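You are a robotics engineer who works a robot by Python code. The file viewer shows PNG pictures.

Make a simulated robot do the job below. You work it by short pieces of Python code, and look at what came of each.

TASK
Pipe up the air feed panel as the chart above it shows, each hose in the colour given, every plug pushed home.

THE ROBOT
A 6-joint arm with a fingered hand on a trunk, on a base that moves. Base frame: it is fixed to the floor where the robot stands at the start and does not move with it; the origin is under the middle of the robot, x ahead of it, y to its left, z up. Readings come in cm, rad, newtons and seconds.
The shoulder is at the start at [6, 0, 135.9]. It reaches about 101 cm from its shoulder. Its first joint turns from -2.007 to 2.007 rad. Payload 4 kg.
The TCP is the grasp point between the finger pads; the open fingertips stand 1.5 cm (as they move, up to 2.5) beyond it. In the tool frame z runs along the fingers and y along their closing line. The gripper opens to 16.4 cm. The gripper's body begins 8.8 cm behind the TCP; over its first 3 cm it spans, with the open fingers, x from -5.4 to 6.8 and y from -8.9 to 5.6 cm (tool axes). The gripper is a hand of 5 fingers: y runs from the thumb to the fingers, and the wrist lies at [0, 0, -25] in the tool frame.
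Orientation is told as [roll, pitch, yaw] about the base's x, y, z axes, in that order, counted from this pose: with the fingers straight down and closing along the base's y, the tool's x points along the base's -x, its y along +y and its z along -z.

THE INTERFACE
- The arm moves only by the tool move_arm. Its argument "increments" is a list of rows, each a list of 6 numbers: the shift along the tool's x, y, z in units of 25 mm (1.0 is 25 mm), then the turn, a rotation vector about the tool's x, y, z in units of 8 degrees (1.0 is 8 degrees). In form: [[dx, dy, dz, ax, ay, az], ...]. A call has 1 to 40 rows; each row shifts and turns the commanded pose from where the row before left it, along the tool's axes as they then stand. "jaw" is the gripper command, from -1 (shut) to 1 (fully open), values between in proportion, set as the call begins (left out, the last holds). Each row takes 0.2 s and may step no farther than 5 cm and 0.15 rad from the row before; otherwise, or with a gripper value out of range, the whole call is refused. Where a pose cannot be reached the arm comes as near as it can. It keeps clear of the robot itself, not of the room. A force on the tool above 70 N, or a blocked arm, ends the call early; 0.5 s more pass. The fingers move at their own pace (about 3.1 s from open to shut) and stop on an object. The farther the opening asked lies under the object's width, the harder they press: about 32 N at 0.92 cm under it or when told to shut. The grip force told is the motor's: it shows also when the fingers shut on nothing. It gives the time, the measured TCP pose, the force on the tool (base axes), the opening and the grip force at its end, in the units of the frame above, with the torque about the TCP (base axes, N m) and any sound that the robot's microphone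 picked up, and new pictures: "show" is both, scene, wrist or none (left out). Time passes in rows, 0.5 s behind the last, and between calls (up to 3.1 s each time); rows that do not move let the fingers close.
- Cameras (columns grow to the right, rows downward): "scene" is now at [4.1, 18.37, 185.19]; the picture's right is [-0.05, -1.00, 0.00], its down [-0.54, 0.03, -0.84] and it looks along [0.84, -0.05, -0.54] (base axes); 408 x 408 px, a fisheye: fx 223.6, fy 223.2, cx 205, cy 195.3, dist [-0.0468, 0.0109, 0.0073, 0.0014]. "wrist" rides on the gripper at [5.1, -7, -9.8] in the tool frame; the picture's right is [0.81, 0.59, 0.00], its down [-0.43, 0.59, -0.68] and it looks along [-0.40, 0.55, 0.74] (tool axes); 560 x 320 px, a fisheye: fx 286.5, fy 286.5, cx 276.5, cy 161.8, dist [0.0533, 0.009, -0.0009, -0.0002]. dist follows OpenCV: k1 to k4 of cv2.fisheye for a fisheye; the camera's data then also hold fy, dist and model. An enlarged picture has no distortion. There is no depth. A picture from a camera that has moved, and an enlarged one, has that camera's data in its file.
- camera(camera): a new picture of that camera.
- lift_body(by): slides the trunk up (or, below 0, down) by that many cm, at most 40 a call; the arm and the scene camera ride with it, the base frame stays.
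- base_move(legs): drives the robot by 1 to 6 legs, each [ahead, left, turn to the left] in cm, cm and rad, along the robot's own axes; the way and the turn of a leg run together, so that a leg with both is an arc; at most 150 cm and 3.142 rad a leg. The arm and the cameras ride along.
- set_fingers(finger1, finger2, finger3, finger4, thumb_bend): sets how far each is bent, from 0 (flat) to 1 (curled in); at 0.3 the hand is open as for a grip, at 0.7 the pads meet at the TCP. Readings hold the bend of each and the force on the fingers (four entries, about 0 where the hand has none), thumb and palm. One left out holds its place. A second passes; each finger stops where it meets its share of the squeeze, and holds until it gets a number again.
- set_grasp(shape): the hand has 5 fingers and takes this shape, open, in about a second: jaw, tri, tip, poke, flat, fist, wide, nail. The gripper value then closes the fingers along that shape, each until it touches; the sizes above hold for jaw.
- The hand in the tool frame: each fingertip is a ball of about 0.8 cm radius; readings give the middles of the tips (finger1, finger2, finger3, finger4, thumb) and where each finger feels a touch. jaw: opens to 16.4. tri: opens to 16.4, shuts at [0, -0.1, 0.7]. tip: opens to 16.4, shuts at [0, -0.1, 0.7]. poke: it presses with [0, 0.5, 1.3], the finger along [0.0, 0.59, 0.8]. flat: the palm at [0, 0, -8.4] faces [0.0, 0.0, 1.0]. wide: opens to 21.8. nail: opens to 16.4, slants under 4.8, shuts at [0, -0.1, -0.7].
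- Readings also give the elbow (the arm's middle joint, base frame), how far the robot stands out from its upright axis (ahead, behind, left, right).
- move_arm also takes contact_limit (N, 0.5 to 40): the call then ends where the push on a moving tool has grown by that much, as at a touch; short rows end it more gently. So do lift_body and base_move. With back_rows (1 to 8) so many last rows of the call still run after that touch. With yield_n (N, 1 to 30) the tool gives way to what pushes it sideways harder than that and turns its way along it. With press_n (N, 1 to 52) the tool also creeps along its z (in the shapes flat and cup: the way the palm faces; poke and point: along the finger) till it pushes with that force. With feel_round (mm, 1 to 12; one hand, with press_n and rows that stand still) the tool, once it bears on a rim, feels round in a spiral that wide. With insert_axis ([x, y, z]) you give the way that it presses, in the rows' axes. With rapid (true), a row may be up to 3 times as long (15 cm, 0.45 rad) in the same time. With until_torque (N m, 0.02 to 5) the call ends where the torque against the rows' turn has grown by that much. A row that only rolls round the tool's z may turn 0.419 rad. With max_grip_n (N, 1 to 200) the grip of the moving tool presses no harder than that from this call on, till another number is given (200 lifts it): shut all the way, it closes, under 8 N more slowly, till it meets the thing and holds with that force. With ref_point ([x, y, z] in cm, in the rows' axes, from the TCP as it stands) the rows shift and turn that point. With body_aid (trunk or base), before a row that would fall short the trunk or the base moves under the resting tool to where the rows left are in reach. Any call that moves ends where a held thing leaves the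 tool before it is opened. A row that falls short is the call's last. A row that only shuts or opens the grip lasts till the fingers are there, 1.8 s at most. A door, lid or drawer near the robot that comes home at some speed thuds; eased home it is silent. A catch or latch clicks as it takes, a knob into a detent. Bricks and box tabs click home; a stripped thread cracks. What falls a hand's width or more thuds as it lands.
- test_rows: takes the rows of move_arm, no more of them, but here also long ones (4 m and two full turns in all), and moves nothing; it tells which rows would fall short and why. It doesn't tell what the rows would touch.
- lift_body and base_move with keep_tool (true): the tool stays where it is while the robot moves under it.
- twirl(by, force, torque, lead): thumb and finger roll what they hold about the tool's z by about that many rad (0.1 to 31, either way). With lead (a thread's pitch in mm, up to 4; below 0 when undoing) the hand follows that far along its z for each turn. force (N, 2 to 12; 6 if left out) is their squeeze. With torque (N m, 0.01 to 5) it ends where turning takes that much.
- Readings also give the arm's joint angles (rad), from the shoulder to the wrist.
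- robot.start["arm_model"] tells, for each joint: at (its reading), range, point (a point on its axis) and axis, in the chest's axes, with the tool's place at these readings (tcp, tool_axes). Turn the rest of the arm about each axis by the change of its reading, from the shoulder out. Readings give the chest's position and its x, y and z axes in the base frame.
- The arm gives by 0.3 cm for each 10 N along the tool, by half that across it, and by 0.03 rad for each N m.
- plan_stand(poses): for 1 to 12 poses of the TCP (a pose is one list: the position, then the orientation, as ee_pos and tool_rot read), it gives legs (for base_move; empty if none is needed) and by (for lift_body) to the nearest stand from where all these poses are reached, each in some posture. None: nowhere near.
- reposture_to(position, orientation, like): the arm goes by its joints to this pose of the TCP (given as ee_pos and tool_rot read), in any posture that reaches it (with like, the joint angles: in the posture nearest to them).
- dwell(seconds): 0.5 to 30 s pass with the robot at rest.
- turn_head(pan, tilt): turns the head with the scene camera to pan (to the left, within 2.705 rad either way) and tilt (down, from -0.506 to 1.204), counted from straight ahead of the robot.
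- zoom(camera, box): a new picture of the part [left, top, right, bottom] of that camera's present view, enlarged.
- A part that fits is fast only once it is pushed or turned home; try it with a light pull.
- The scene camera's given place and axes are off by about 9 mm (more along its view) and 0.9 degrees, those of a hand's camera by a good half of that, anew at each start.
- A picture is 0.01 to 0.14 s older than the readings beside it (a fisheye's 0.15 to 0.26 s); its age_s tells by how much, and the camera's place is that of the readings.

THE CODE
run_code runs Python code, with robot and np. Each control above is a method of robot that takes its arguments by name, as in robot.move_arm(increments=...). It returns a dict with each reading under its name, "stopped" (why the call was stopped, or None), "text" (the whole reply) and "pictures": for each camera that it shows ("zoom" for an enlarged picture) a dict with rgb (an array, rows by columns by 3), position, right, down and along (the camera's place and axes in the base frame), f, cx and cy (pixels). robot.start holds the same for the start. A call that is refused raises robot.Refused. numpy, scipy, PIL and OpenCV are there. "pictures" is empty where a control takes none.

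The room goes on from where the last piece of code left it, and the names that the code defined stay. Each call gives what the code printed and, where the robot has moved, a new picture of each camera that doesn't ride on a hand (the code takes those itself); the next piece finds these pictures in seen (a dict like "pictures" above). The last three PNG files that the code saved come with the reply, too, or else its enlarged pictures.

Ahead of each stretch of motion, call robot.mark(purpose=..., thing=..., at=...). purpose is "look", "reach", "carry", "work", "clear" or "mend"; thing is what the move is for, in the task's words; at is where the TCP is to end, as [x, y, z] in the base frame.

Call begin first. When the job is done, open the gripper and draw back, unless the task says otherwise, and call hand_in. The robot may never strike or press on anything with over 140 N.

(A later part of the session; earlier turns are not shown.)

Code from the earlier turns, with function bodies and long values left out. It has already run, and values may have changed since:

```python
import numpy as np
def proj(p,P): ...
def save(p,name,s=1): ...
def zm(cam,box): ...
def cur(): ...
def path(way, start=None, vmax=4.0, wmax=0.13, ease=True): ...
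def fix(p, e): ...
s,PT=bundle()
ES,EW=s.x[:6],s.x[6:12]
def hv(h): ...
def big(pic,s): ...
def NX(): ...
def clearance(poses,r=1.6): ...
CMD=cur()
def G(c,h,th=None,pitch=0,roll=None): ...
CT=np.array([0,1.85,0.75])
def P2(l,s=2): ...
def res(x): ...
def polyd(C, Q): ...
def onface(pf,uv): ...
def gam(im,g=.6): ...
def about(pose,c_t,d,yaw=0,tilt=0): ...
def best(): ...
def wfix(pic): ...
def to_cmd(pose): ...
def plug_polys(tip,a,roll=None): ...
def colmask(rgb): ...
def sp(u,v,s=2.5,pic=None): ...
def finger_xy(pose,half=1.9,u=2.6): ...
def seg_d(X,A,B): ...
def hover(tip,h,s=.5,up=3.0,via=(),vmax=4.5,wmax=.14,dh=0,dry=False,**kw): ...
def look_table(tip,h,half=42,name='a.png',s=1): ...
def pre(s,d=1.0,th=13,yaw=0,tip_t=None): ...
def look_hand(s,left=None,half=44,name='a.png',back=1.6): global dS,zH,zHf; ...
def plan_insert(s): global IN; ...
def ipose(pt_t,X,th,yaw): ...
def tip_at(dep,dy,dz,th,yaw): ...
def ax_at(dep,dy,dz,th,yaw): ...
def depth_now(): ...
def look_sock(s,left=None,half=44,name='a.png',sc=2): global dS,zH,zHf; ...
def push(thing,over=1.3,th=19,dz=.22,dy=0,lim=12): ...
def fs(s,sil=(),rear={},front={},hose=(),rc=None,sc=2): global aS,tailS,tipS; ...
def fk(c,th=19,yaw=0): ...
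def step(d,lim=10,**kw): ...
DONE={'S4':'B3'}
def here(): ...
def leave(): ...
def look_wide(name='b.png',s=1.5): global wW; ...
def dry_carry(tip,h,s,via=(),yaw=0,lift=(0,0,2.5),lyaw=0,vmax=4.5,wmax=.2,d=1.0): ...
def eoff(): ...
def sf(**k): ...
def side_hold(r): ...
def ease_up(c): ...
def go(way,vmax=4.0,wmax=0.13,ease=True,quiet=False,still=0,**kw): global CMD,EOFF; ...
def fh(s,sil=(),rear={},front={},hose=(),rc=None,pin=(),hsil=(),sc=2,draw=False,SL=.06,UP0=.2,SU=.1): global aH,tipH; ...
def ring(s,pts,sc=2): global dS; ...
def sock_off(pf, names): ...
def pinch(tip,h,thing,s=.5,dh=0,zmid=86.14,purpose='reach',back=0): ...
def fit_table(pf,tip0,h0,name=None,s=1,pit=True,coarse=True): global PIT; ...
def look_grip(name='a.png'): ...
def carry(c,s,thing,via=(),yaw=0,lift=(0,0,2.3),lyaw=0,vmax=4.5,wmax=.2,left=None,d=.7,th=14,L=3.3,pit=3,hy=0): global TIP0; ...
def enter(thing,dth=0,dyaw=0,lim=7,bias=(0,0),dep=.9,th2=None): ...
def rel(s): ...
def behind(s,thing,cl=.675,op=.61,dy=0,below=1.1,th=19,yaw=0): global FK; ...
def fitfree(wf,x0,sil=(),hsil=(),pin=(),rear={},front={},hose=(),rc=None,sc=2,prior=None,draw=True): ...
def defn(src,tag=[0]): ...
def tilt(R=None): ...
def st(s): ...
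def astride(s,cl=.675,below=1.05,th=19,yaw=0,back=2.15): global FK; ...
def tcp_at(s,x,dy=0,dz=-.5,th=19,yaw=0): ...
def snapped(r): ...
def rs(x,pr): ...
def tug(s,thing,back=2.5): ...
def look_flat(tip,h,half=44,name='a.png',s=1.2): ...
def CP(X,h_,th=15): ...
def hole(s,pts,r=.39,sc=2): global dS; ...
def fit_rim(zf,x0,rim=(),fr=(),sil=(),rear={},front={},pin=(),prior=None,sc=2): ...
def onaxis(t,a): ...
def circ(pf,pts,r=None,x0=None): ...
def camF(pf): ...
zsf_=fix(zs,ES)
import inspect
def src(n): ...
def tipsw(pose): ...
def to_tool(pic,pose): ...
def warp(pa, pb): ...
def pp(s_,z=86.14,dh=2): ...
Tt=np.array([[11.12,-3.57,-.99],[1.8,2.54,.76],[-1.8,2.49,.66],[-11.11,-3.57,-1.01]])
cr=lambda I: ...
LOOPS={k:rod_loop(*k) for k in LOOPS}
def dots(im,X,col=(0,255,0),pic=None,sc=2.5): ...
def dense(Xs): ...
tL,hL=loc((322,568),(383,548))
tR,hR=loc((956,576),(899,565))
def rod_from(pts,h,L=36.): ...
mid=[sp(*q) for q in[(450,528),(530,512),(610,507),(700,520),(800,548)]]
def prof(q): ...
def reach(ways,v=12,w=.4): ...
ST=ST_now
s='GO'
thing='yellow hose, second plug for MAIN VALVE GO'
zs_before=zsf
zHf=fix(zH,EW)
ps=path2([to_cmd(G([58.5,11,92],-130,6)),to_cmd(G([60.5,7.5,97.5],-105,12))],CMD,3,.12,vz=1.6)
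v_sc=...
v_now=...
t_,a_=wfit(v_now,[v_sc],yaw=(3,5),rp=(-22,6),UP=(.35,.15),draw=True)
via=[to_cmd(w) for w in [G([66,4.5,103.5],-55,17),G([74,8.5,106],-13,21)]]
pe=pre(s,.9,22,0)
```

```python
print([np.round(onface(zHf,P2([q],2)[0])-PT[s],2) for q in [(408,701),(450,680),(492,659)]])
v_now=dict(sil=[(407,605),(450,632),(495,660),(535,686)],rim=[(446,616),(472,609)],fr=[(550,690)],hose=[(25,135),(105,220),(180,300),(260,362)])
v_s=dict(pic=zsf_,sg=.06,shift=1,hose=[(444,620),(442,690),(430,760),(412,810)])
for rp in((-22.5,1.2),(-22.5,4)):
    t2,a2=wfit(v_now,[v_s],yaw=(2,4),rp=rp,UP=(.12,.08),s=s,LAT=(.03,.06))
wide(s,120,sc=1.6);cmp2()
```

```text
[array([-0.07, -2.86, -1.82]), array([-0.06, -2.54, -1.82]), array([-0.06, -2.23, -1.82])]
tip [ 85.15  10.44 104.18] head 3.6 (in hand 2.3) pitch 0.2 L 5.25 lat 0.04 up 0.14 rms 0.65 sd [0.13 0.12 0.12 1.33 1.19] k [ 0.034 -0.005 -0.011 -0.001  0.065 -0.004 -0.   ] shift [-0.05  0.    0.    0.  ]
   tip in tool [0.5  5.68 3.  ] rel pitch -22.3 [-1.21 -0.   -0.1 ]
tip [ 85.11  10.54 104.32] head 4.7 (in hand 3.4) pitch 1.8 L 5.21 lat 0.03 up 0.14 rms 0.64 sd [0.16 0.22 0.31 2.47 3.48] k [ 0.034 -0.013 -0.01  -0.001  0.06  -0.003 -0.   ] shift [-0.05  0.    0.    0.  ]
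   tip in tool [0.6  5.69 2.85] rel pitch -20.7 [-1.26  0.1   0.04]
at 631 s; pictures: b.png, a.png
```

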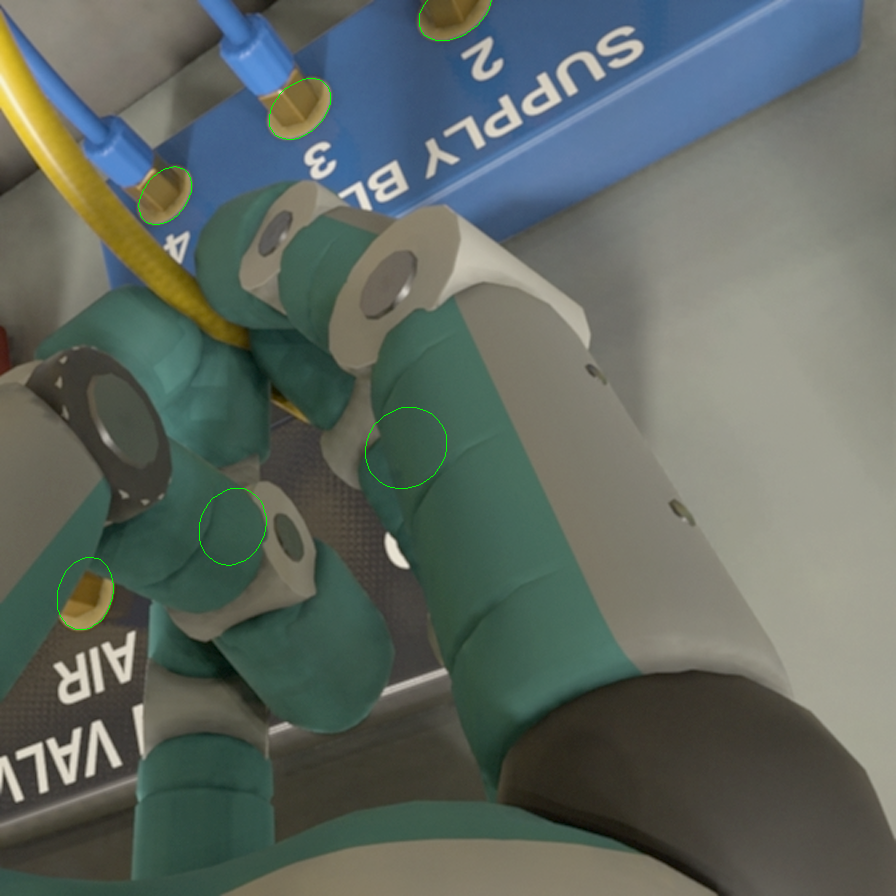

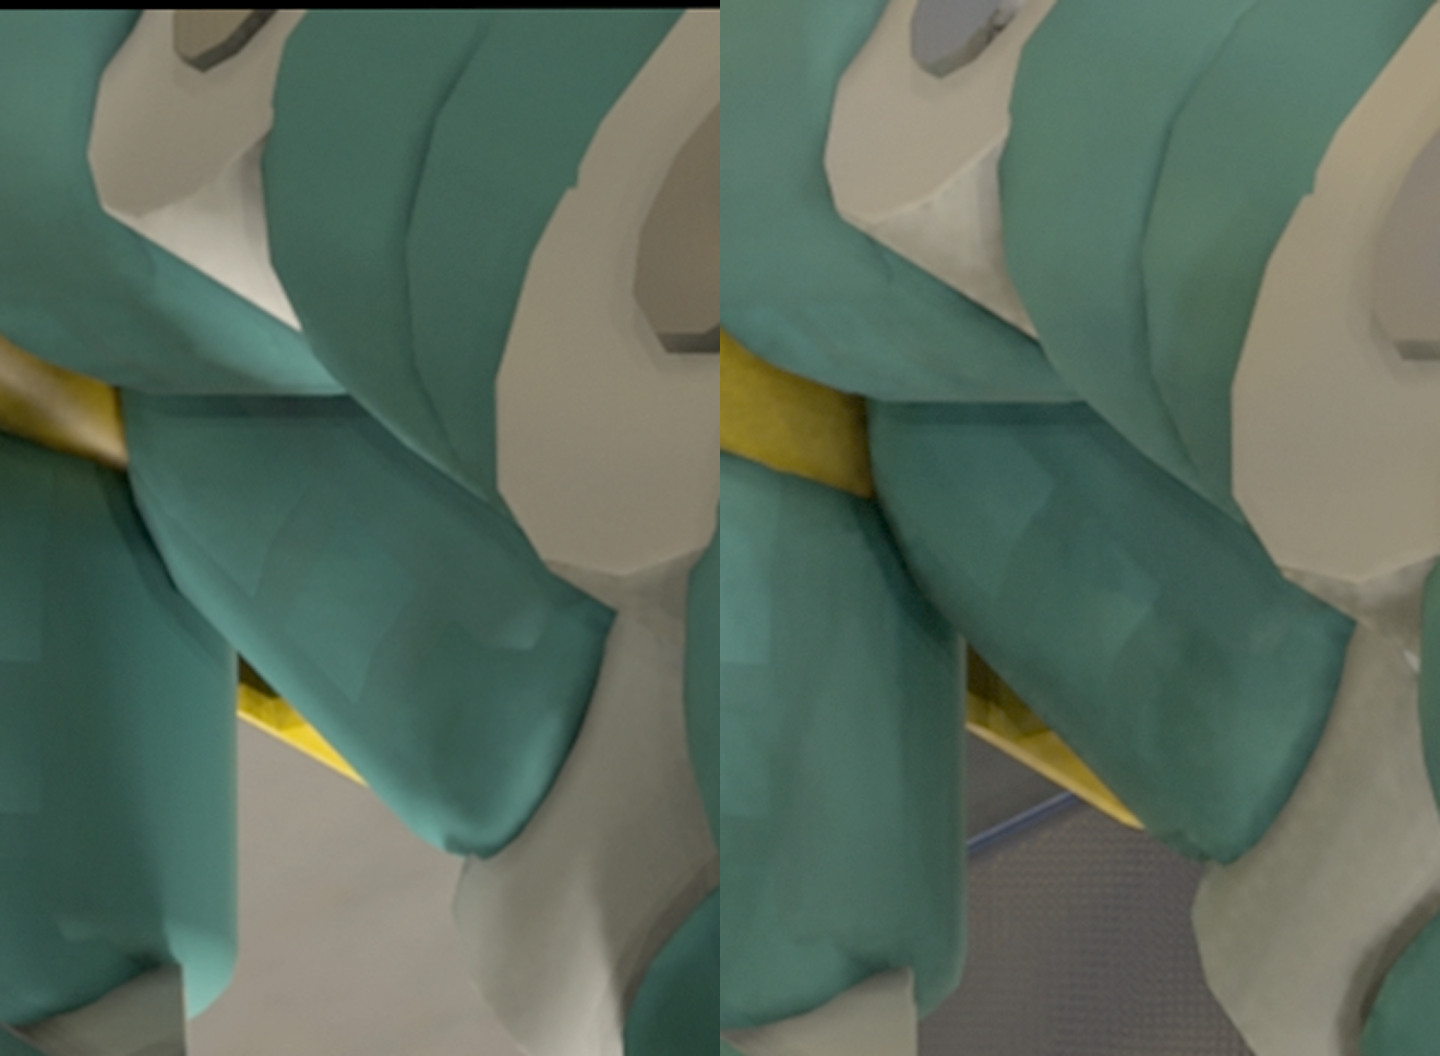

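```python
t_,a_=wfit(v_now,[v_s],yaw=(2,4),rp=(-22.2,1.2),UP=(.13,.08),s=s,LAT=(.03,.06));setgrip(t_,a_)
dS=np.array([.08,0.,.06]);aim2(s,thing,['GO','DOWN','AIR','S3','S4'],d=.42,yaw=-2);crop(zHf,(360,480,800,1000),k=3,g=.55,name='a.png')
```

```text
tip [ 85.16  10.45 104.2 ] head 3.8 (in hand 2.5) pitch 0.5 L 5.25 lat 0.04 up 0.14 rms 0.64 sd [0.13 0.12 0.12 1.33 1.18] k [ 0.034 -0.006 -0.011 -0.001  0.063 -0.004 -0.   ] shift [-0.05  0.    0.    0.  ]
   tip in tool [0.51 5.69 2.99] rel pitch -22.0 [-1.21  0.01 -0.08]
t 632.1 4 | stop:  | pos [79.544, 10.259, 104.796] err [-0.11  0.11 -0.06] F [1.4, 0.3, -0.7] ff [0.0, 0.0, 0.0, 0.1, 0.0] j6 0.433 []
   no ring
   no ring
   ring off [0.099 0.06 ] pts 14 / 19
   ring off [0.037 0.078] pts 65 / 82
   ring off [0.055 0.08 ] pts 60 / 74
   dS [0.05 0.03 0.02]
   tip [-0.37  0.05 -0.03]
   no ring
at 632 s; pictures: scene, a.png
```

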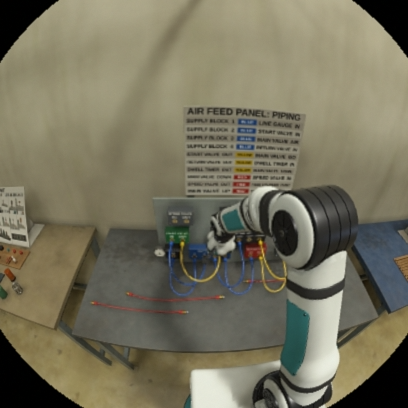

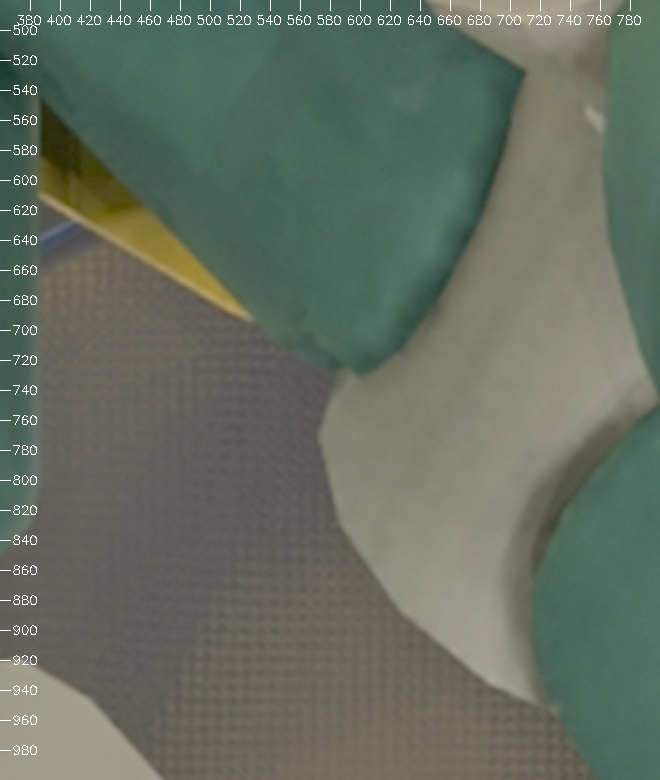

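```python
d=feed(s,thing,gain=.5,dep=.75);dS_=dS.copy();socks(s,['GO','AIR','S3','S4']);print(rel(s));crop(zHf,(340,460,740,860),k=4,g=.55,name='b.png')
```

```text
t 633.8 5 | stop: stopped in row 5: the force on the tool changed by as much as was aske | pos [80.426, 10.1, 104.686] err [0. 0. 0.] F [-3.3, -0.9, -0.7] ff [0.0, 0.0, 0.0, 0.0, 0.1] j6 0.452 []
   tips [[1.1, 0.78, 0.82], [-0.49, 0.73, 0.93]] touch [0, 0] bend [0.66, 0.68] rel [-4.86 -0.12 -0.07] tcp -5.83 th 21.9
   no ring
   tip by fingers [ 0.4  -0.13 -0.19]
   no ring
   ring off [0.102 0.055] pts 11 / 11
   ring off [0.021 0.114] pts 64 / 79
   ring off [0.055 0.11 ] pts 48 / 56
   dS [0.07 0.01 0.03]
[-4.87 -0.1  -0.08]
at 634 s; pictures: scene, a.png, b.png
```

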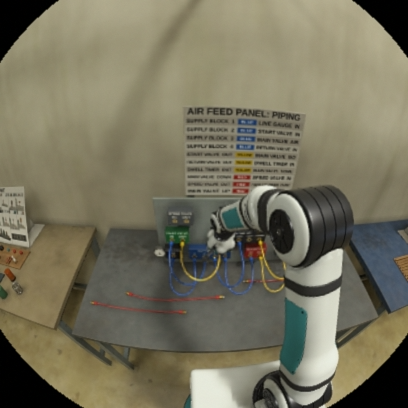

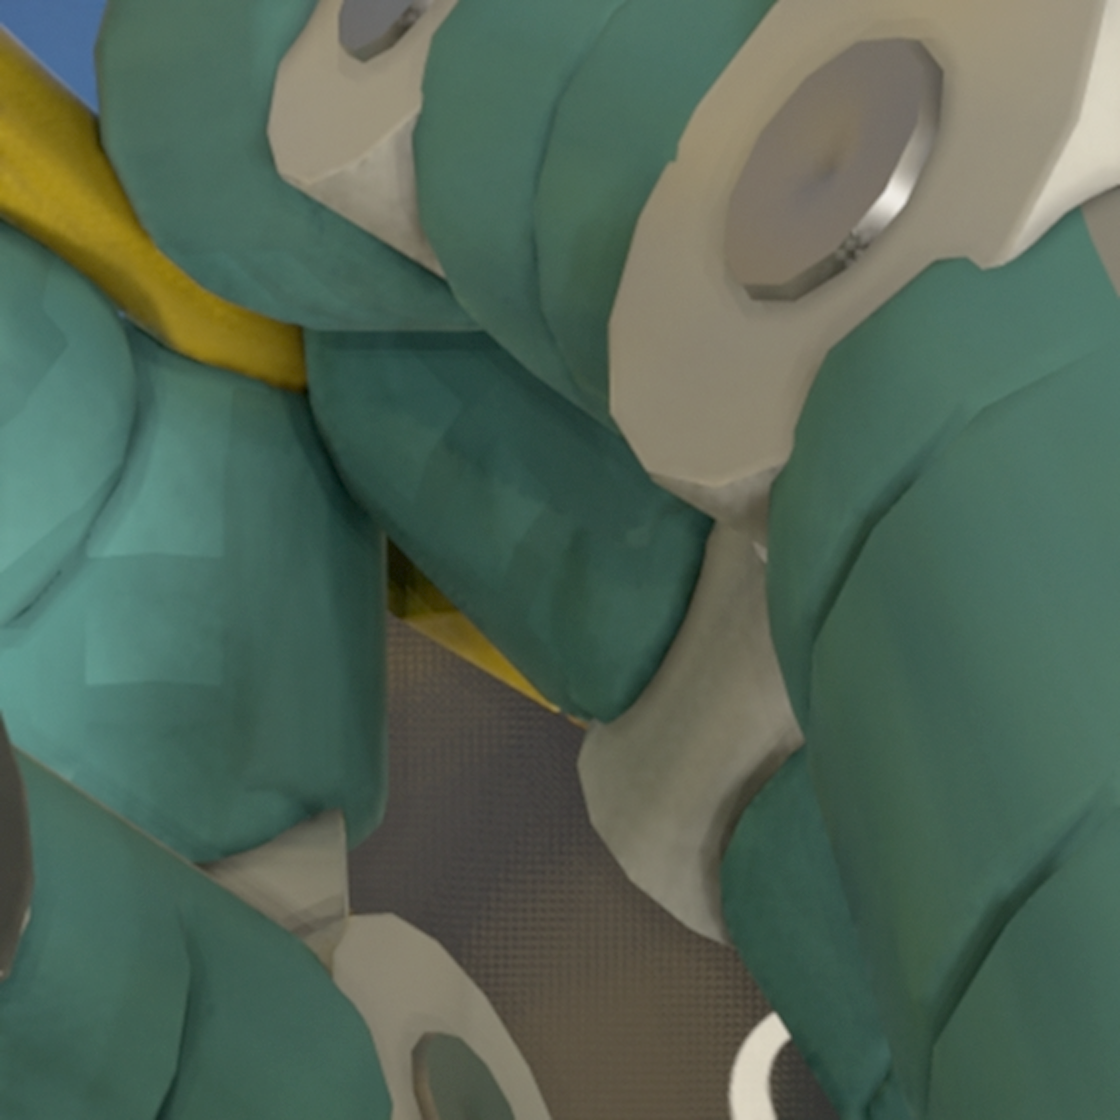

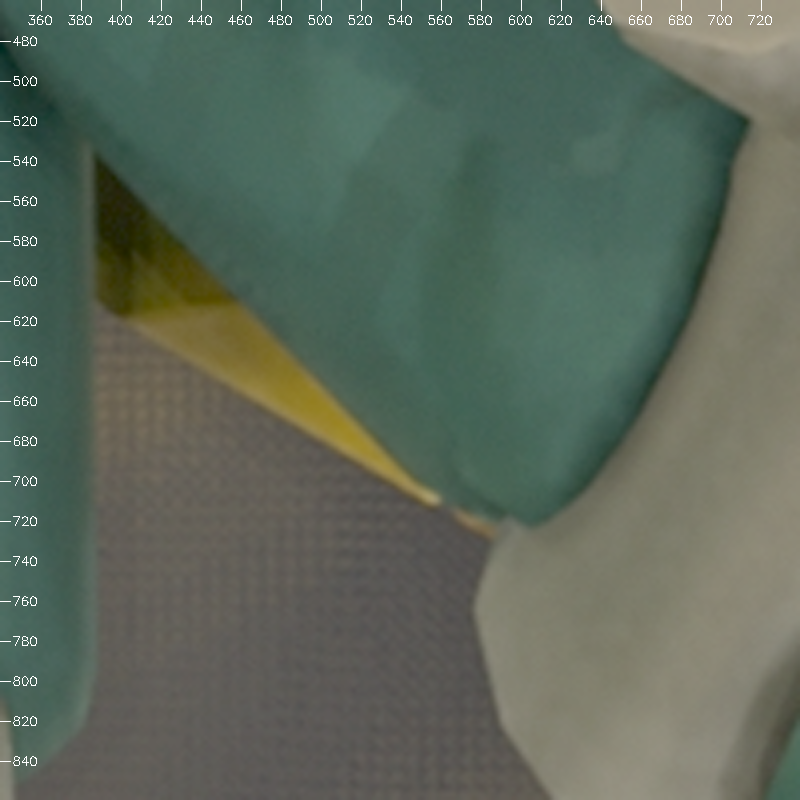

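```python
v_now=dict(sil=[(390,612),(430,637),(480,667),(545,707)],rim=[(404,618),(430,614),(455,610)],fr=[(560,713)],hsil=[(570,720),(586,729)],hose=[(20,120),(90,205),(165,290),(245,352)])
for dep in(None,0.):
    t2,a2=wfit(v_now,[],yaw=(2,3),rp=(-22.,2.),UP=(.14,.08),s=s,LAT=(.03,.07),dep=dep)
```

```text
tip [ 86.72  10.29 104.06] head 1.0 (in hand 1.7) pitch 0.4 L 5.25 lat 0.03 up 0.16 rms 0.48 sd [0.13 0.15 0.16 1.53 1.66] k [ 0.034 -0.059 -0.003 -0.     0.029  0.001  0.   ] shift [0. 0. 0. 0.]
   tip in tool [0.43 5.59 2.93] rel pitch -21.6 [ 0.38 -0.17 -0.17]
tip [ 86.59  10.34 104.08] head 1.2 (in hand 1.9) pitch -0.1 L 5.13 lat 0.01 up 0.08 rms 0.71 sd [0.14 0.13 0.16 1.37 1.67] k [ 0.04  -0.07  -0.004 -0.     0.036  0.002  0.   ] shift [0. 0. 0. 0.]
   tip in tool [0.48 5.48 2.86] rel pitch -22.1 [ 0.26 -0.12 -0.15]
at 634 s; pictures: none, as the robot has not moved
```

```python
ok=hhome(s,thing,y=.08,z=.2,fw=1.9)
if ok:
    Fx=hout(s,thing,to=-5.6,side=.6);print(Fx)
    zs=zm('scene',[85,255,235,355]);zsf=fix(zs,ES);save(gam(big(zs,2.5),.8),'b.png')
else: hlook(s)
```

```text
{'table': (18.19, 'f1', 0), 'panel': (5.21, 'f2', 0), 'blocks': (1.81, 'f2', 0), 'barrel': (3.03, 'f3', 0)}
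t 635.5 6 | stop:  | pos [81.809, 10.353, 104.763] err [-0.52  0.12 -0.2 ] F [-12.8, 2.5, -0.1] ff [0.0, 5.4, 0.1, 0.0, 0.0] j6 0.487 ['heard: snap']
   tips [[0.92, 0.31, 0.58], [-0.76, 0.25, 0.76]] touch [[0.82, 0.6, 0.89], None] bend [0.7, 0.7] rel [-4.02 -0.05  0.01] tcp -4.46 th 21.6
   snapped True
t 637.1 3 | stop:  | pos [80.861, 10.338, 104.976] err [0.2  0.06 0.01] F [2.2, -0.5, -0.4] ff [0.1, 0.1, 0.0, 0.0, 0.0] j6 0.459 []
   tips [[1.07, 0.86, 0.95], [-0.53, 0.73, 0.94]] touch [0, 0] bend [0.67, 0.68] rel [-4.37  0.1   0.17] tcp -5.40 th 22.2
t 639.1 fingers | stop:  | pos [80.849, 10.293, 104.961] err [ 0.19  0.02 -0.01] F [0.3, 0.0, 0.7] ff [0.0, 0.0, 0.0, 0.0, 0.1] j6 0.461 []
   ring off [0.056 0.059] pts 24 / 26
2.2
at 639 s; pictures: scene, a.png, b.png
```

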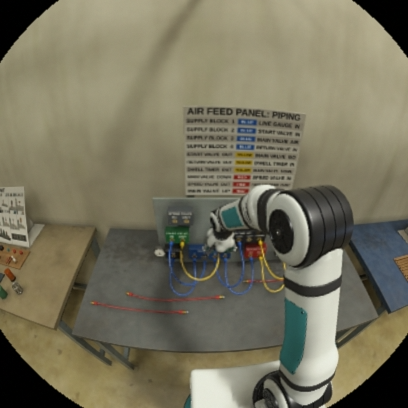

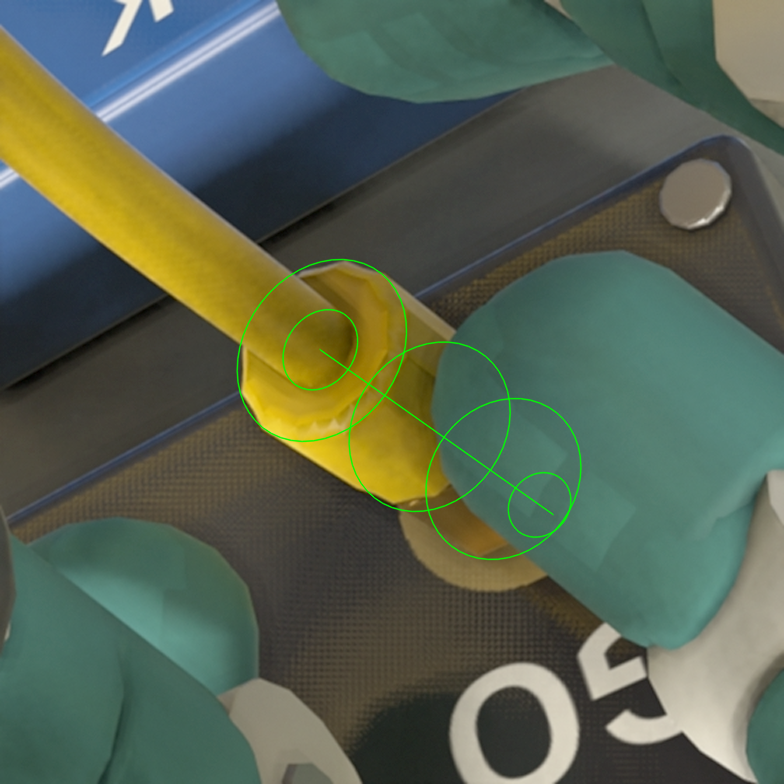

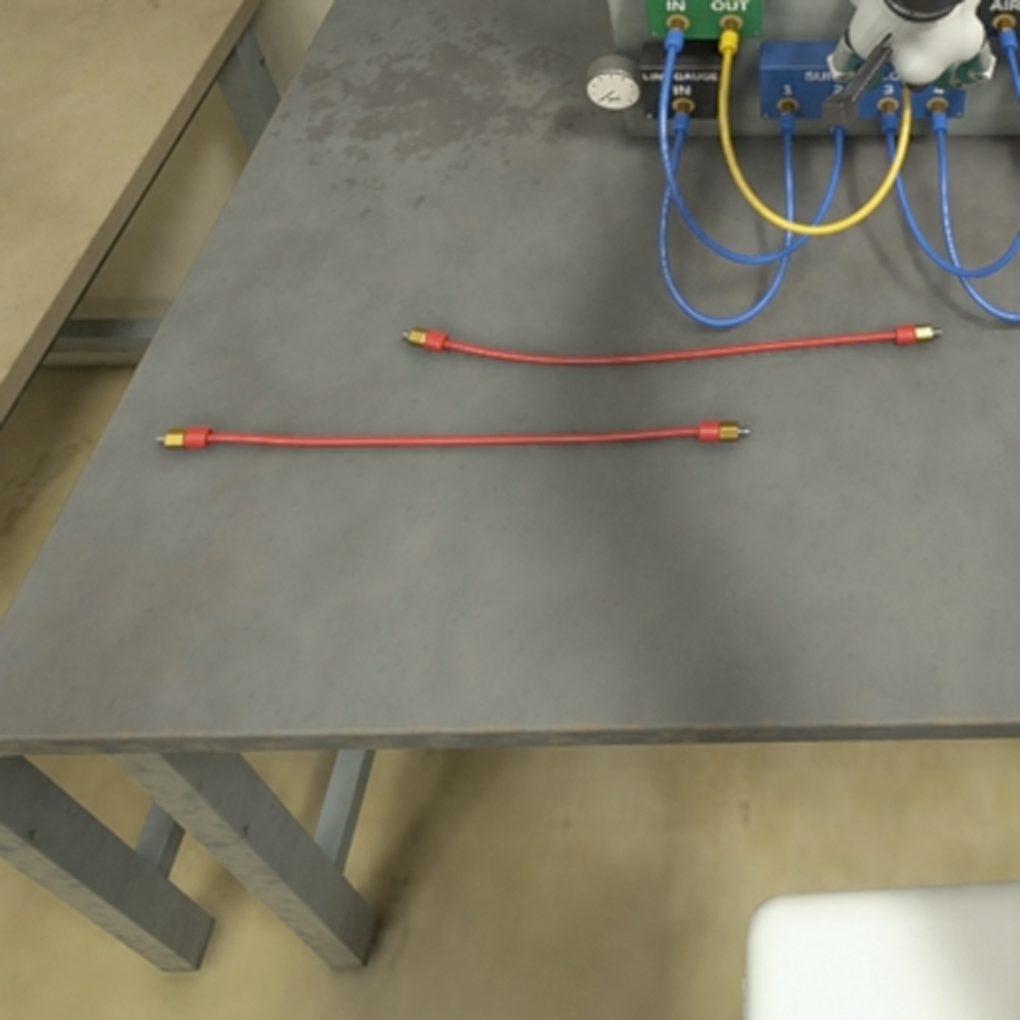

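```python
DONE['GO']='Y1'
code=inspect.getsource(rod_step)
code=code.replace("rad=np.r_[np.full(n-1,.3),.68,.3]","rad=np.r_[np.full(n-1,.3),.68,.18]")
code=code.replace("out['N']=K*pen;out['X']=X","""Nn=K*pen
        if end is None:
            ph=max(85.07+.64*np.sqrt(max(1-T[-1,2]**2,0))-(.74*X[-1,2]+.26*X[-2,2]),0);E+=.5*K*ph**2;gX[-1,2]-=.74*K*ph;gX[-2,2]-=.26*K*ph;Nn[-1]+=.74*K*ph;Nn[-2]+=.26*K*ph
            gT[-1,2]-=K*ph*.64*T[-1,2]/np.sqrt(max(1-T[-1,2]**2,.01))
        out['N']=Nn;out['X']=X""")
defn(code)
OBS0=dense([LOOPS[k] for k in LOOPS])
wayY=[(55.8,45,96,90),(59,34.3,105.2,48),(69,25.4,107,8),(78,25,104.5,2),(82.6,24.9,104.2,0)]
wayB=[(54.5,-44,100,-195),(54.5,-43.5,111,-188),(54.5,-37.5,116.3,-160),(57,-24,116.8,-100),(61,-12.4,115.1,-30)]
wayB2=[(56.5,5,108,-8),(60.5,15.5,101,0),(71,12.3,96.5,0),(82.3,10.9,93.8,0)]
for w_,mp,mu in((4.3e-4,.016,.55),(4.3e-4,.024,.55),(4.3e-4,.024,.9),(4.3e-4,.034,.7),(5.5e-4,.028,.9)):
    HP.update(w=w_,mp=mp,mu=mu);print(w_,mp,mu)
    q=rod_run(rod_from([tL-5*hv(hL)]+mid+[tR-4*hv(hR),tR],hL),wayY,obs=OBS0);rod_rep(q)
    q=rod_run(rod_flat([54.5,-43.8,86,-196]),wayB);rod_rep(q);q=rod_run(q,wayB2);rod_rep(q)
print('seen: (54.1,9.6) -141.5 -2 | (63.5,-24.5) | (54.5,-13) -121')
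```

```text
0.00043 0.016 0.55
   free tip [53.7  7.  85.3] h -138 pitch -18 minx 53.7
   free tip [ 64.5 -24.6  85.2] h -52 pitch -31 minx 55.0
   free tip [ 54.6 -14.4  85.6] h -124 pitch -1 minx 54.6
0.00043 0.024 0.55
   free tip [53.6  7.1 85.3] h -139 pitch -18 minx 53.6
   free tip [ 64.4 -26.3  85.2] h -55 pitch -30 minx 55.4
   free tip [ 55.4 -15.3  85.6] h -121 pitch -1 minx 55.4
0.00043 0.024 0.9
   free tip [52.9  7.8 85.3] h -140 pitch -20 minx 52.9
   free tip [ 64.8 -27.8  85.2] h -57 pitch -32 minx 55.8
   free tip [ 56.9 -16.4  85.6] h -114 pitch -1 minx 56.9
0.00043 0.034 0.7
   free tip [52.9  7.8 85.2] h -140 pitch -19 minx 52.9
   free tip [ 64.8 -28.4  85.2] h -59 pitch -31 minx 56.1
   free tip [ 57.2 -16.6  85.6] h -112 pitch -2 minx 57.2
0.00055 0.028 0.9
   free tip [52.7  8.  85.3] h -142 pitch -18 minx 52.7
   free tip [ 64.8 -28.6  85.2] h -59 pitch -31 minx 56.2
   free tip [ 56.8 -16.5  85.6] h -115 pitch -1 minx 56.8
seen: (54.1,9.6) -141.5 -2 | (63.5,-24.5) | (54.5,-13) -121
at 639 s; pictures: none, as the robot has not moved
```

```python
HP.update(w=4.3e-4,mp=.018,mu=.55)
LOOPS[('STout','GO')]=rod_loop('STout','GO');OBS=dense(LOOPS.values())
q=rod_run(rod_from([tL-5*hv(hL)]+mid+[tR-4*hv(hR),tR],hL),wayY);rod_rep(q);prof(q)
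t1R,h1R=loc((750,432),(697,431));t1L,h1L=loc((156,440),(212,438));t2R,h2R=loc((942,332),(895,335));t2L,h2L=loc((401,336),(447,343))
s1R=rod_flat(np.r_[t1R-5*hv(h1R),h1R])
print('R1 right -> DOWN')
for way in([(61,26,96,-85),(63,13,105,-45),(72,6.5,107,-8),(78,5.8,105,0),(82,5.8,104.2,0)],[(59,25,96,-85),(58,12,105,-45),(69,5.5,107,-8),(78,5.8,105,0),(82,5.8,104.2,0)]):
    for ob in(None,OBS): q=rod_run(s1R,way,obs=ob);rod_rep(q)
LP2=dict(LOOPS);LP2[('DOWN','SPin')]=rod_loop('DOWN','SPin');LP2[('UP','PULL')]=rod_loop('UP','PULL');OB2=dense(LP2.values())
for k in list(LP2)[-3:]: X=LP2[k];print(k,np.round(X[X[:,0].argmin()],1))
s2L=rod_flat(np.r_[t2L-5*hv(h2L),h2L])
print('R2 left -> SPout')
for way in([(66,47,96,85),(60,41,110,55),(68,28,117,10),(78,23,115.5,0),(82.5,22.9,114.7,0)],):
    for ob in(None,OB2): q=rod_run(s2L,way,obs=ob);rod_rep(q);prof(q)
```

```text
free tip [53.7  7.  85.3] h -139 pitch -18 minx 53.7
      slope behind plug [-29. -27. -24. -22. -19. -18.] z [4.6 3.7 2.9 2.1 1.5 0.2]
   table plug [61.75 23.18 85.75] h -90.7 pitch 0.0 fill 0.98
   table plug [62.79 67.99 85.75] h 88.1 pitch 0.0 fill 0.99
   table plug [69.04  7.51 85.75] h -87.3 pitch 0.0 fill 0.84
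   table plug [70.42 52.05 85.75] h 75.7 pitch 0.0 fill 0.98
R1 right -> DOWN
   free tip [60.2 30.5 85.3] h 116 pitch -17 minx 60.2
   free tip [60.2 30.5 85.3] h 116 pitch -17 minx 60.2
   free tip [58.1 28.9 85.3] h 122 pitch -17 minx 58.1
   free tip [58.1 28.9 85.3] h 122 pitch -17 minx 58.1
('STout', 'GO') [ 69.5  18.1 100.1]
('DOWN', 'SPin') [ 72.2  17.9 107.1]
('UP', 'PULL') [ 69.1 -11.3 106.7]
R2 left -> SPout
   free tip [59.8 11.9 85.2] h -143 pitch -45 minx 59.8
      slope behind plug [-55. -53. -51. -49. -46. -45.] z [9.1 7.5 5.9 4.4 3.  0.1]
   free tip [60.  12.1 85.2] h -140 pitch -47 minx 60.0
      slope behind plug [-57. -55. -53. -51. -49. -47.] z [9.4 7.7 6.1 4.6 3.1 0.1]
at 639 s; pictures: b.png
```

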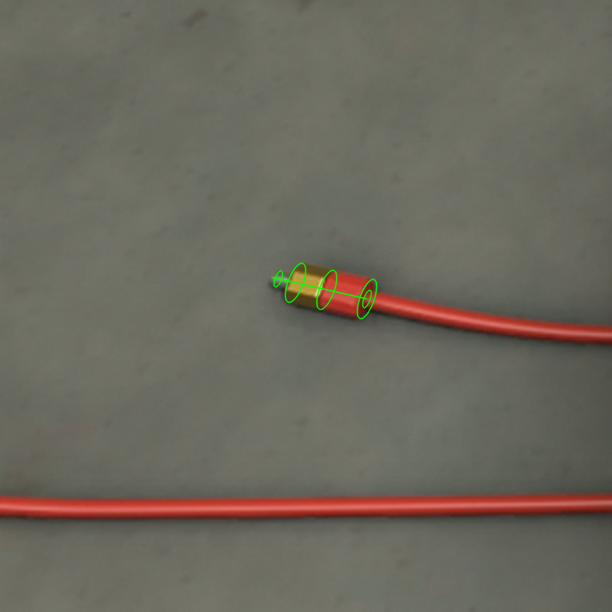

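```python
for w_,mp,mu in((8e-4,.012,.55),(8e-4,.02,.55),(1.2e-3,.015,.55),(1.2e-3,.015,.9),(1.7e-3,.015,.7),(2.4e-3,.015,.7)):
    HP.update(w=w_,mp=mp,mu=mu);print(w_,mp,mu)
    q=rod_run(rod_from([tL-5*hv(hL)]+mid+[tR-4*hv(hR),tR],hL),wayY);rod_rep(q)
    print('      hose err %.2f'%(np.abs(polyd(proj(zs_before,q[1]),P2([(182,10),(215,95),(255,175),(300,255),(360,335),(420,410)],2.5))).mean()*110/zs_before['f']))
    q=rod_run(rod_flat([54.5,-43.8,86,-196]),wayB);rod_rep(q);q=rod_run(q,wayB2);rod_rep(q)
print('seen: (54.1,9.6) -141.5 -2 | (63.5,-24.5) | (54.5,-13) -121')
```

```text
0.0008 0.012 0.55
   free tip [53.7  8.2 85.5] h -141 pitch -7 minx 53.7
      hose err 1.84
   free tip [ 63.7 -25.3  85.2] h -57 pitch -27 minx 55.4
   free tip [ 54.1 -13.6  85.7] h -129 pitch 1 minx 54.1
0.0008 0.02 0.55
   free tip [53.4  8.4 85.5] h -143 pitch -8 minx 53.4
      hose err 2.00
   free tip [ 63.8 -26.6  85.2] h -59 pitch -27 minx 55.8
   free tip [ 54.8 -14.5  85.7] h -126 pitch 0 minx 54.8
0.0012 0.015 0.55
   free tip [52.7 11.  85.6] h -149 pitch -2 minx 52.7
      hose err 0.73
   free tip [ 63.3 -26.9  85.2] h -63 pitch -24 minx 56.1
   free tip [ 54.6 -13.9  85.7] h -126 pitch 1 minx 54.6
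0.0012 0.015 0.9
   free tip [52.3 10.9 85.6] h -150 pitch -4 minx 52.3
      hose err 0.93
   free tip [ 63.7 -27.9  85.2] h -64 pitch -25 minx 56.3
   free tip [ 55.4 -15.   85.7] h -124 pitch 1 minx 55.4
0.0017 0.015 0.7
   free tip [52.5 11.9 85.6] h -152 pitch -1 minx 52.5
      hose err 0.93
   free tip [ 63.1 -28.1  85.2] h -67 pitch -22 minx 56.7
   free tip [ 55.3 -14.3  85.7] h -122 pitch 1 minx 55.3
0.0024 0.015 0.7
   free tip [52.8 12.5 85.7] h -153 pitch 1 minx 52.8
      hose err 1.07
   free tip [ 62.7 -28.7  85.2] h -71 pitch -19 minx 57.2
   free tip [ 55.6 -14.2  85.7] h -119 pitch 1 minx 55.6
seen: (54.1,9.6) -141.5 -2 | (63.5,-24.5) | (54.5,-13) -121
at 639 s; pictures: none, as the robot has not moved
```

```python
HP.update(w=1.1e-3,mp=.013,mu=.45)
s1R=rod_flat(np.r_[t1R-5*hv(h1R),h1R]);s2L=rod_flat(np.r_[t2L-5*hv(h2L),h2L]);s1L=rod_flat(np.r_[t1L-5*hv(h1L),h1L])
print('R1 right -> DOWN')
for way in([(61,26,96,-85),(63,13,105,-45),(72,6.5,107,-8),(78,5.8,105,0),(82,5.8,104.2,0)],[(59,25,96,-85),(57,11,105,-45),(68,5,107,-8),(78,5.8,105,0),(82,5.8,104.2,0)]):
    for ob in(None,OBS): q=rod_run(s1R,way,obs=ob);rod_rep(q)
print('R2 left -> SPout')
for way in([(66,47,96,85),(60,41,110,55),(68,28,117,10),(78,23,115.5,0),(82.5,22.9,114.7,0)],[(64,47,96,85),(57,36,108,55),(62,24,113,10),(76,23,116,0),(82.5,22.9,114.7,0)]):
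    for ob in(None,OB2): q=rod_run(s2L,way,obs=ob);rod_rep(q);prof(q)
print('R2 left -> UP')
for way in([(66,47,96,85),(59,36,108,55),(57,10,113,10),(58,-14,112,0),(70,-7,109,0),(78,-3.4,105,0),(82,-3.4,104.2,0)],):
    for ob in(None,OB2): q=rod_run(s2L,way,obs=ob);rod_rep(q);prof(q)
```

```text
R1 right -> DOWN
   free tip [60.9 29.3 85.6] h 118 pitch -2 minx 60.9
   free tip [60.9 29.3 85.6] h 118 pitch -2 minx 60.9
   free tip [58.3 27.2 85.6] h 126 pitch -2 minx 58.3
   free tip [58.3 27.2 85.6] h 126 pitch -2 minx 58.3
R2 left -> SPout
   free tip [60.5 12.6 85.2] h -145 pitch -30 minx 60.5
      slope behind plug [-52. -47. -42. -37. -32. -30.] z [7.2 5.8 4.4 3.2 2.1 0.1]
   free tip [60.5 12.6 85.2] h -145 pitch -30 minx 60.5
      slope behind plug [-52. -47. -42. -37. -32. -30.] z [7.2 5.7 4.4 3.2 2.1 0.1]
   free tip [62.6  9.5 85.2] h -134 pitch -31 minx 62.6
      slope behind plug [-51. -47. -42. -37. -33. -31.] z [7.3 5.8 4.5 3.2 2.2 0.1]
   free tip [62.6  9.5 85.2] h -134 pitch -31 minx 62.6
      slope behind plug [-51. -47. -42. -37. -33. -31.] z [7.3 5.8 4.5 3.2 2.2 0.1]
R2 left -> UP
   free tip [56.6  6.3 85.8] h 129 pitch 3 minx 56.6
      slope behind plug [-15.  -6.   0.   4.   4.   3.] z [0.5 0.3 0.3 0.4 0.6 0.8]
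   free tip [56.5  6.3 85.8] h 129 pitch 3 minx 56.5
      slope behind plug [-14.  -5.   0.   4.   4.   3.] z [0.5 0.3 0.3 0.4 0.6 0.8]
at 639 s; pictures: none, as the robot has not moved
```

```python
TH=14;SIDE=11.7
s='DOWN';thing='red hose, first plug for MAIN VALVE DOWN'
tip,h=t1R,h1R
p,R=CMD;st_=about(CMD,CT,(-3.5,0,4.5),-4,0)
print(clearance(path([(p+[-.6,0,1.8],R),st_],CMD,1),(3.1,3.1)))
for via in([G([62,20,106],-55,15),G([58,27,94],-87,14)],[G([60,20,105],-55,15),G([57,28,93],-87,14)]):
    ps=path([to_cmd(w) for w in via+[pp(-.7,88.2)]],st_,4.5,.148);print(len(ps),hclear([st_]+ps),clearance([st_]+ps,(3.1,11.7)))
print(hclear([pp(-.7)]),hclear([pp(-.7,89.3)]),np.round(pp(-.7)[0]+Tt@pp(-.7)[1].T,1))
```

```text
{'table': (18.42, 'f1', 0), 'panel': (4.92, 'f2', 0), 'blocks': (1.52, 'f2', 0), 'barrel': (2.73, 'f3', 2)}
13 {('S1', 'LG'): (2.6, 'f1', 13)} {'table': (2.41, 'f2', 13), 'panel': (8.12, 'f2', 0), 'blocks': (4.92, 'f2', 0), 'barrel': (4.64, 'f3', 0)}
13 {('S1', 'LG'): (2.6, 'f1', 13)} {'table': (2.41, 'f2', 13), 'panel': (8.12, 'f2', 0), 'blocks': (4.92, 'f2', 0), 'barrel': (4.64, 'f3', 0)}
{('S1', 'LG'): (2.9, 'f1', 0)} {('S1', 'LG'): (2.4, 'f1', 0)} [[72.8 33.8 86.5]
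 [63.6 27.2 86.3]
 [60.  27.2 86.4]
 [50.6 33.3 86.5]]
at 639 s; pictures: none, as the robot has not moved
```

```python
via=[G([62,20,106],-55,15),G([59,27.3,94],-87,14)]
away('yellow hose',d=(-3.5,0,4.5),yaw=-4)
code=inspect.getsource(approach).replace("t1=t1-.25*hv(h1)+.12*hv(h1+90)","t1=t1-.15*hv(h1)+.08*hv(h1+90)");defn(code)
c,tip,h=approach(tip,h,thing,via,ws=.5,zmid=86.2)
```

```text
t 640.2 3 | stop:  | pos [77.405, 10.469, 109.476] err [0.23 0.06 0.01] F [0.4, -0.4, -0.1] ff [0.0, 0.0, 0.0, 0.0, 0.0] j6 0.538 []
t 641.5 fingers | stop:  | pos [77.397, 10.425, 109.476] err [0.22 0.01 0.01] F [0.3, -0.5, -0.4] ff [0.0, 0.0, 0.0, 0.1, 0.1] j6 0.539 []
13 rows {'table': (2.4, 'f2', 12), 'panel': (9.86, 'f2', 0), 'blocks': (6.6, 'f2', 0), 'barrel': (6.85, 'f3', 0)}
t 644.6 15 | stop:  | pos [61.857, 29.83, 88.509] err [0.32 0.02 0.03] F [-0.1, -0.9, -0.1] ff [0.1, 0.0, 0.1, 0.0, 0.0] j6 0.764 []
   table plug [61.7  23.29 85.71] h -92.0 pitch -2.4 fill 0.98
   table plug [61.72 23.2  85.75] h -91.0 pitch 0.0 fill 0.98
t 645.7 5 | stop:  | pos [61.879, 29.837, 86.606] err [ 0.32 -0.06  0.14] F [0.5, -0.8, 0.7] ff [0.0, 0.1, 0.1, 0.0, 0.1] j6 0.737 []
   table plug [61.63 23.02 85.75] h -91.3 pitch 0.0 fill 0.97
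   along/lat [ 0.16 -0.18] centre [61.92 27.86 86.33]
   dz -0.09
t 646.8 fingers | stop:  | pos [61.865, 29.827, 86.596] err [ 0.3  -0.07  0.13] F [-1.1, -0.2, 0.3] ff [0.0, 0.0, 0.0, 0.0, 0.0] j6 0.737 []
   tips [[0.88, 0.79, 0.78], [-0.88, 0.79, 0.8]] pinch z 86.02
at 647 s; pictures: scene, a.png, b.png, c.png
```

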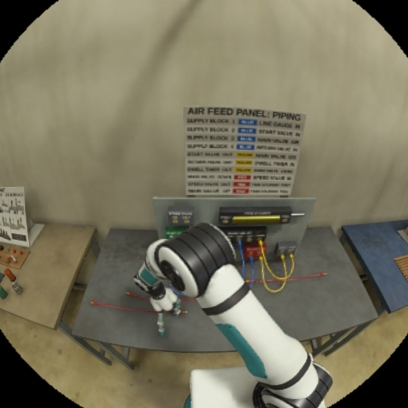

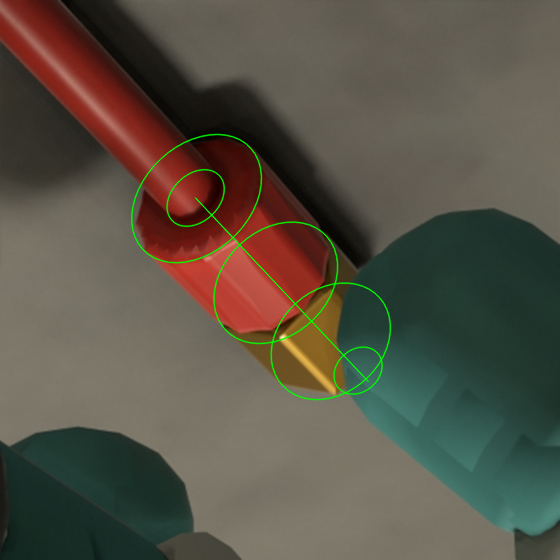

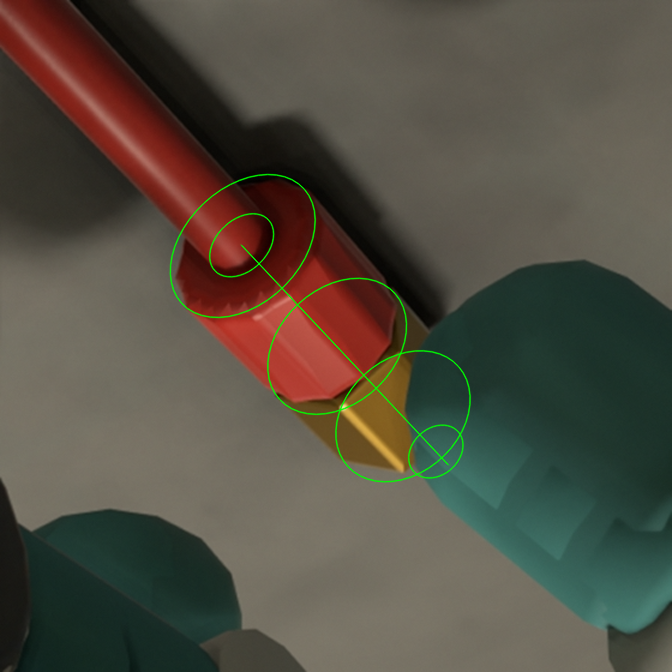

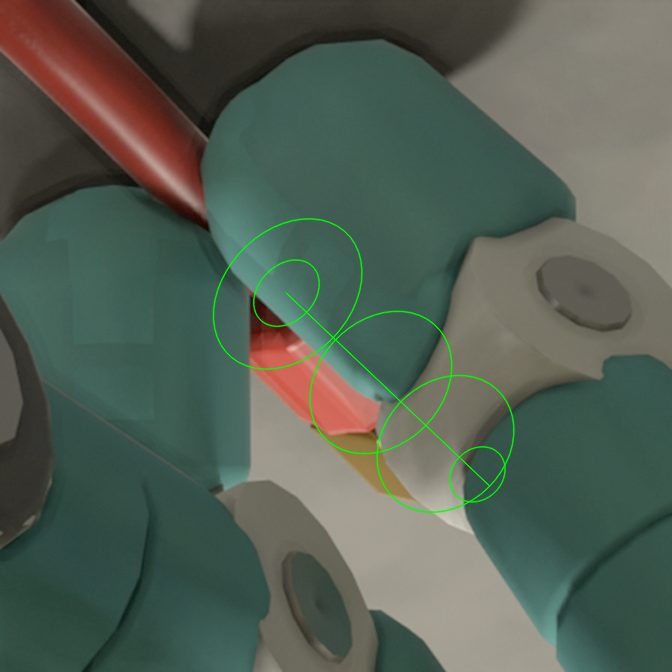

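```python
import inspect
if lift1(s,thing,(0,0,3.2),0): sides()
print(cur()[0],hhead(),tilt())
```

```text
t 648.3 6 | stop:  | pos [61.714, 30.001, 89.571] err [ 0.15  0.1  -0.1 ] F [0.4, -0.5, -0.3] ff [0.1, 0.0, 0.0, 0.1, 0.0] j6 0.777 []
   tips [[11.2, -3.62, -1.1], [0.96, 0.62, 0.81], [-0.89, 0.68, 0.83], [-10.94, -3.6, -0.98]]
t 649.6 fingers | stop:  | pos [61.729, 30.002, 89.561] err [ 0.17  0.1  -0.11] F [0.2, 0.0, 0.0] ff [0.0, 0.0, 0.0, 0.0, 0.1] j6 0.778 []
    [0.67, 0.67, 0.67, 0.7, 1.0] [[1.22, -0.52, 0.88], [0.82, 0.85, 0.83], [-0.82, 0.88, 0.93], [-0.8, -0.4, 0.52]] [0.0, 0.1, 0.0, 0.0, 0.0, 0.0]
[61.729 30.002 89.561] -88.82600941999985 13.979913443237034
at 652 s; pictures: scene, a.png, b.png
```

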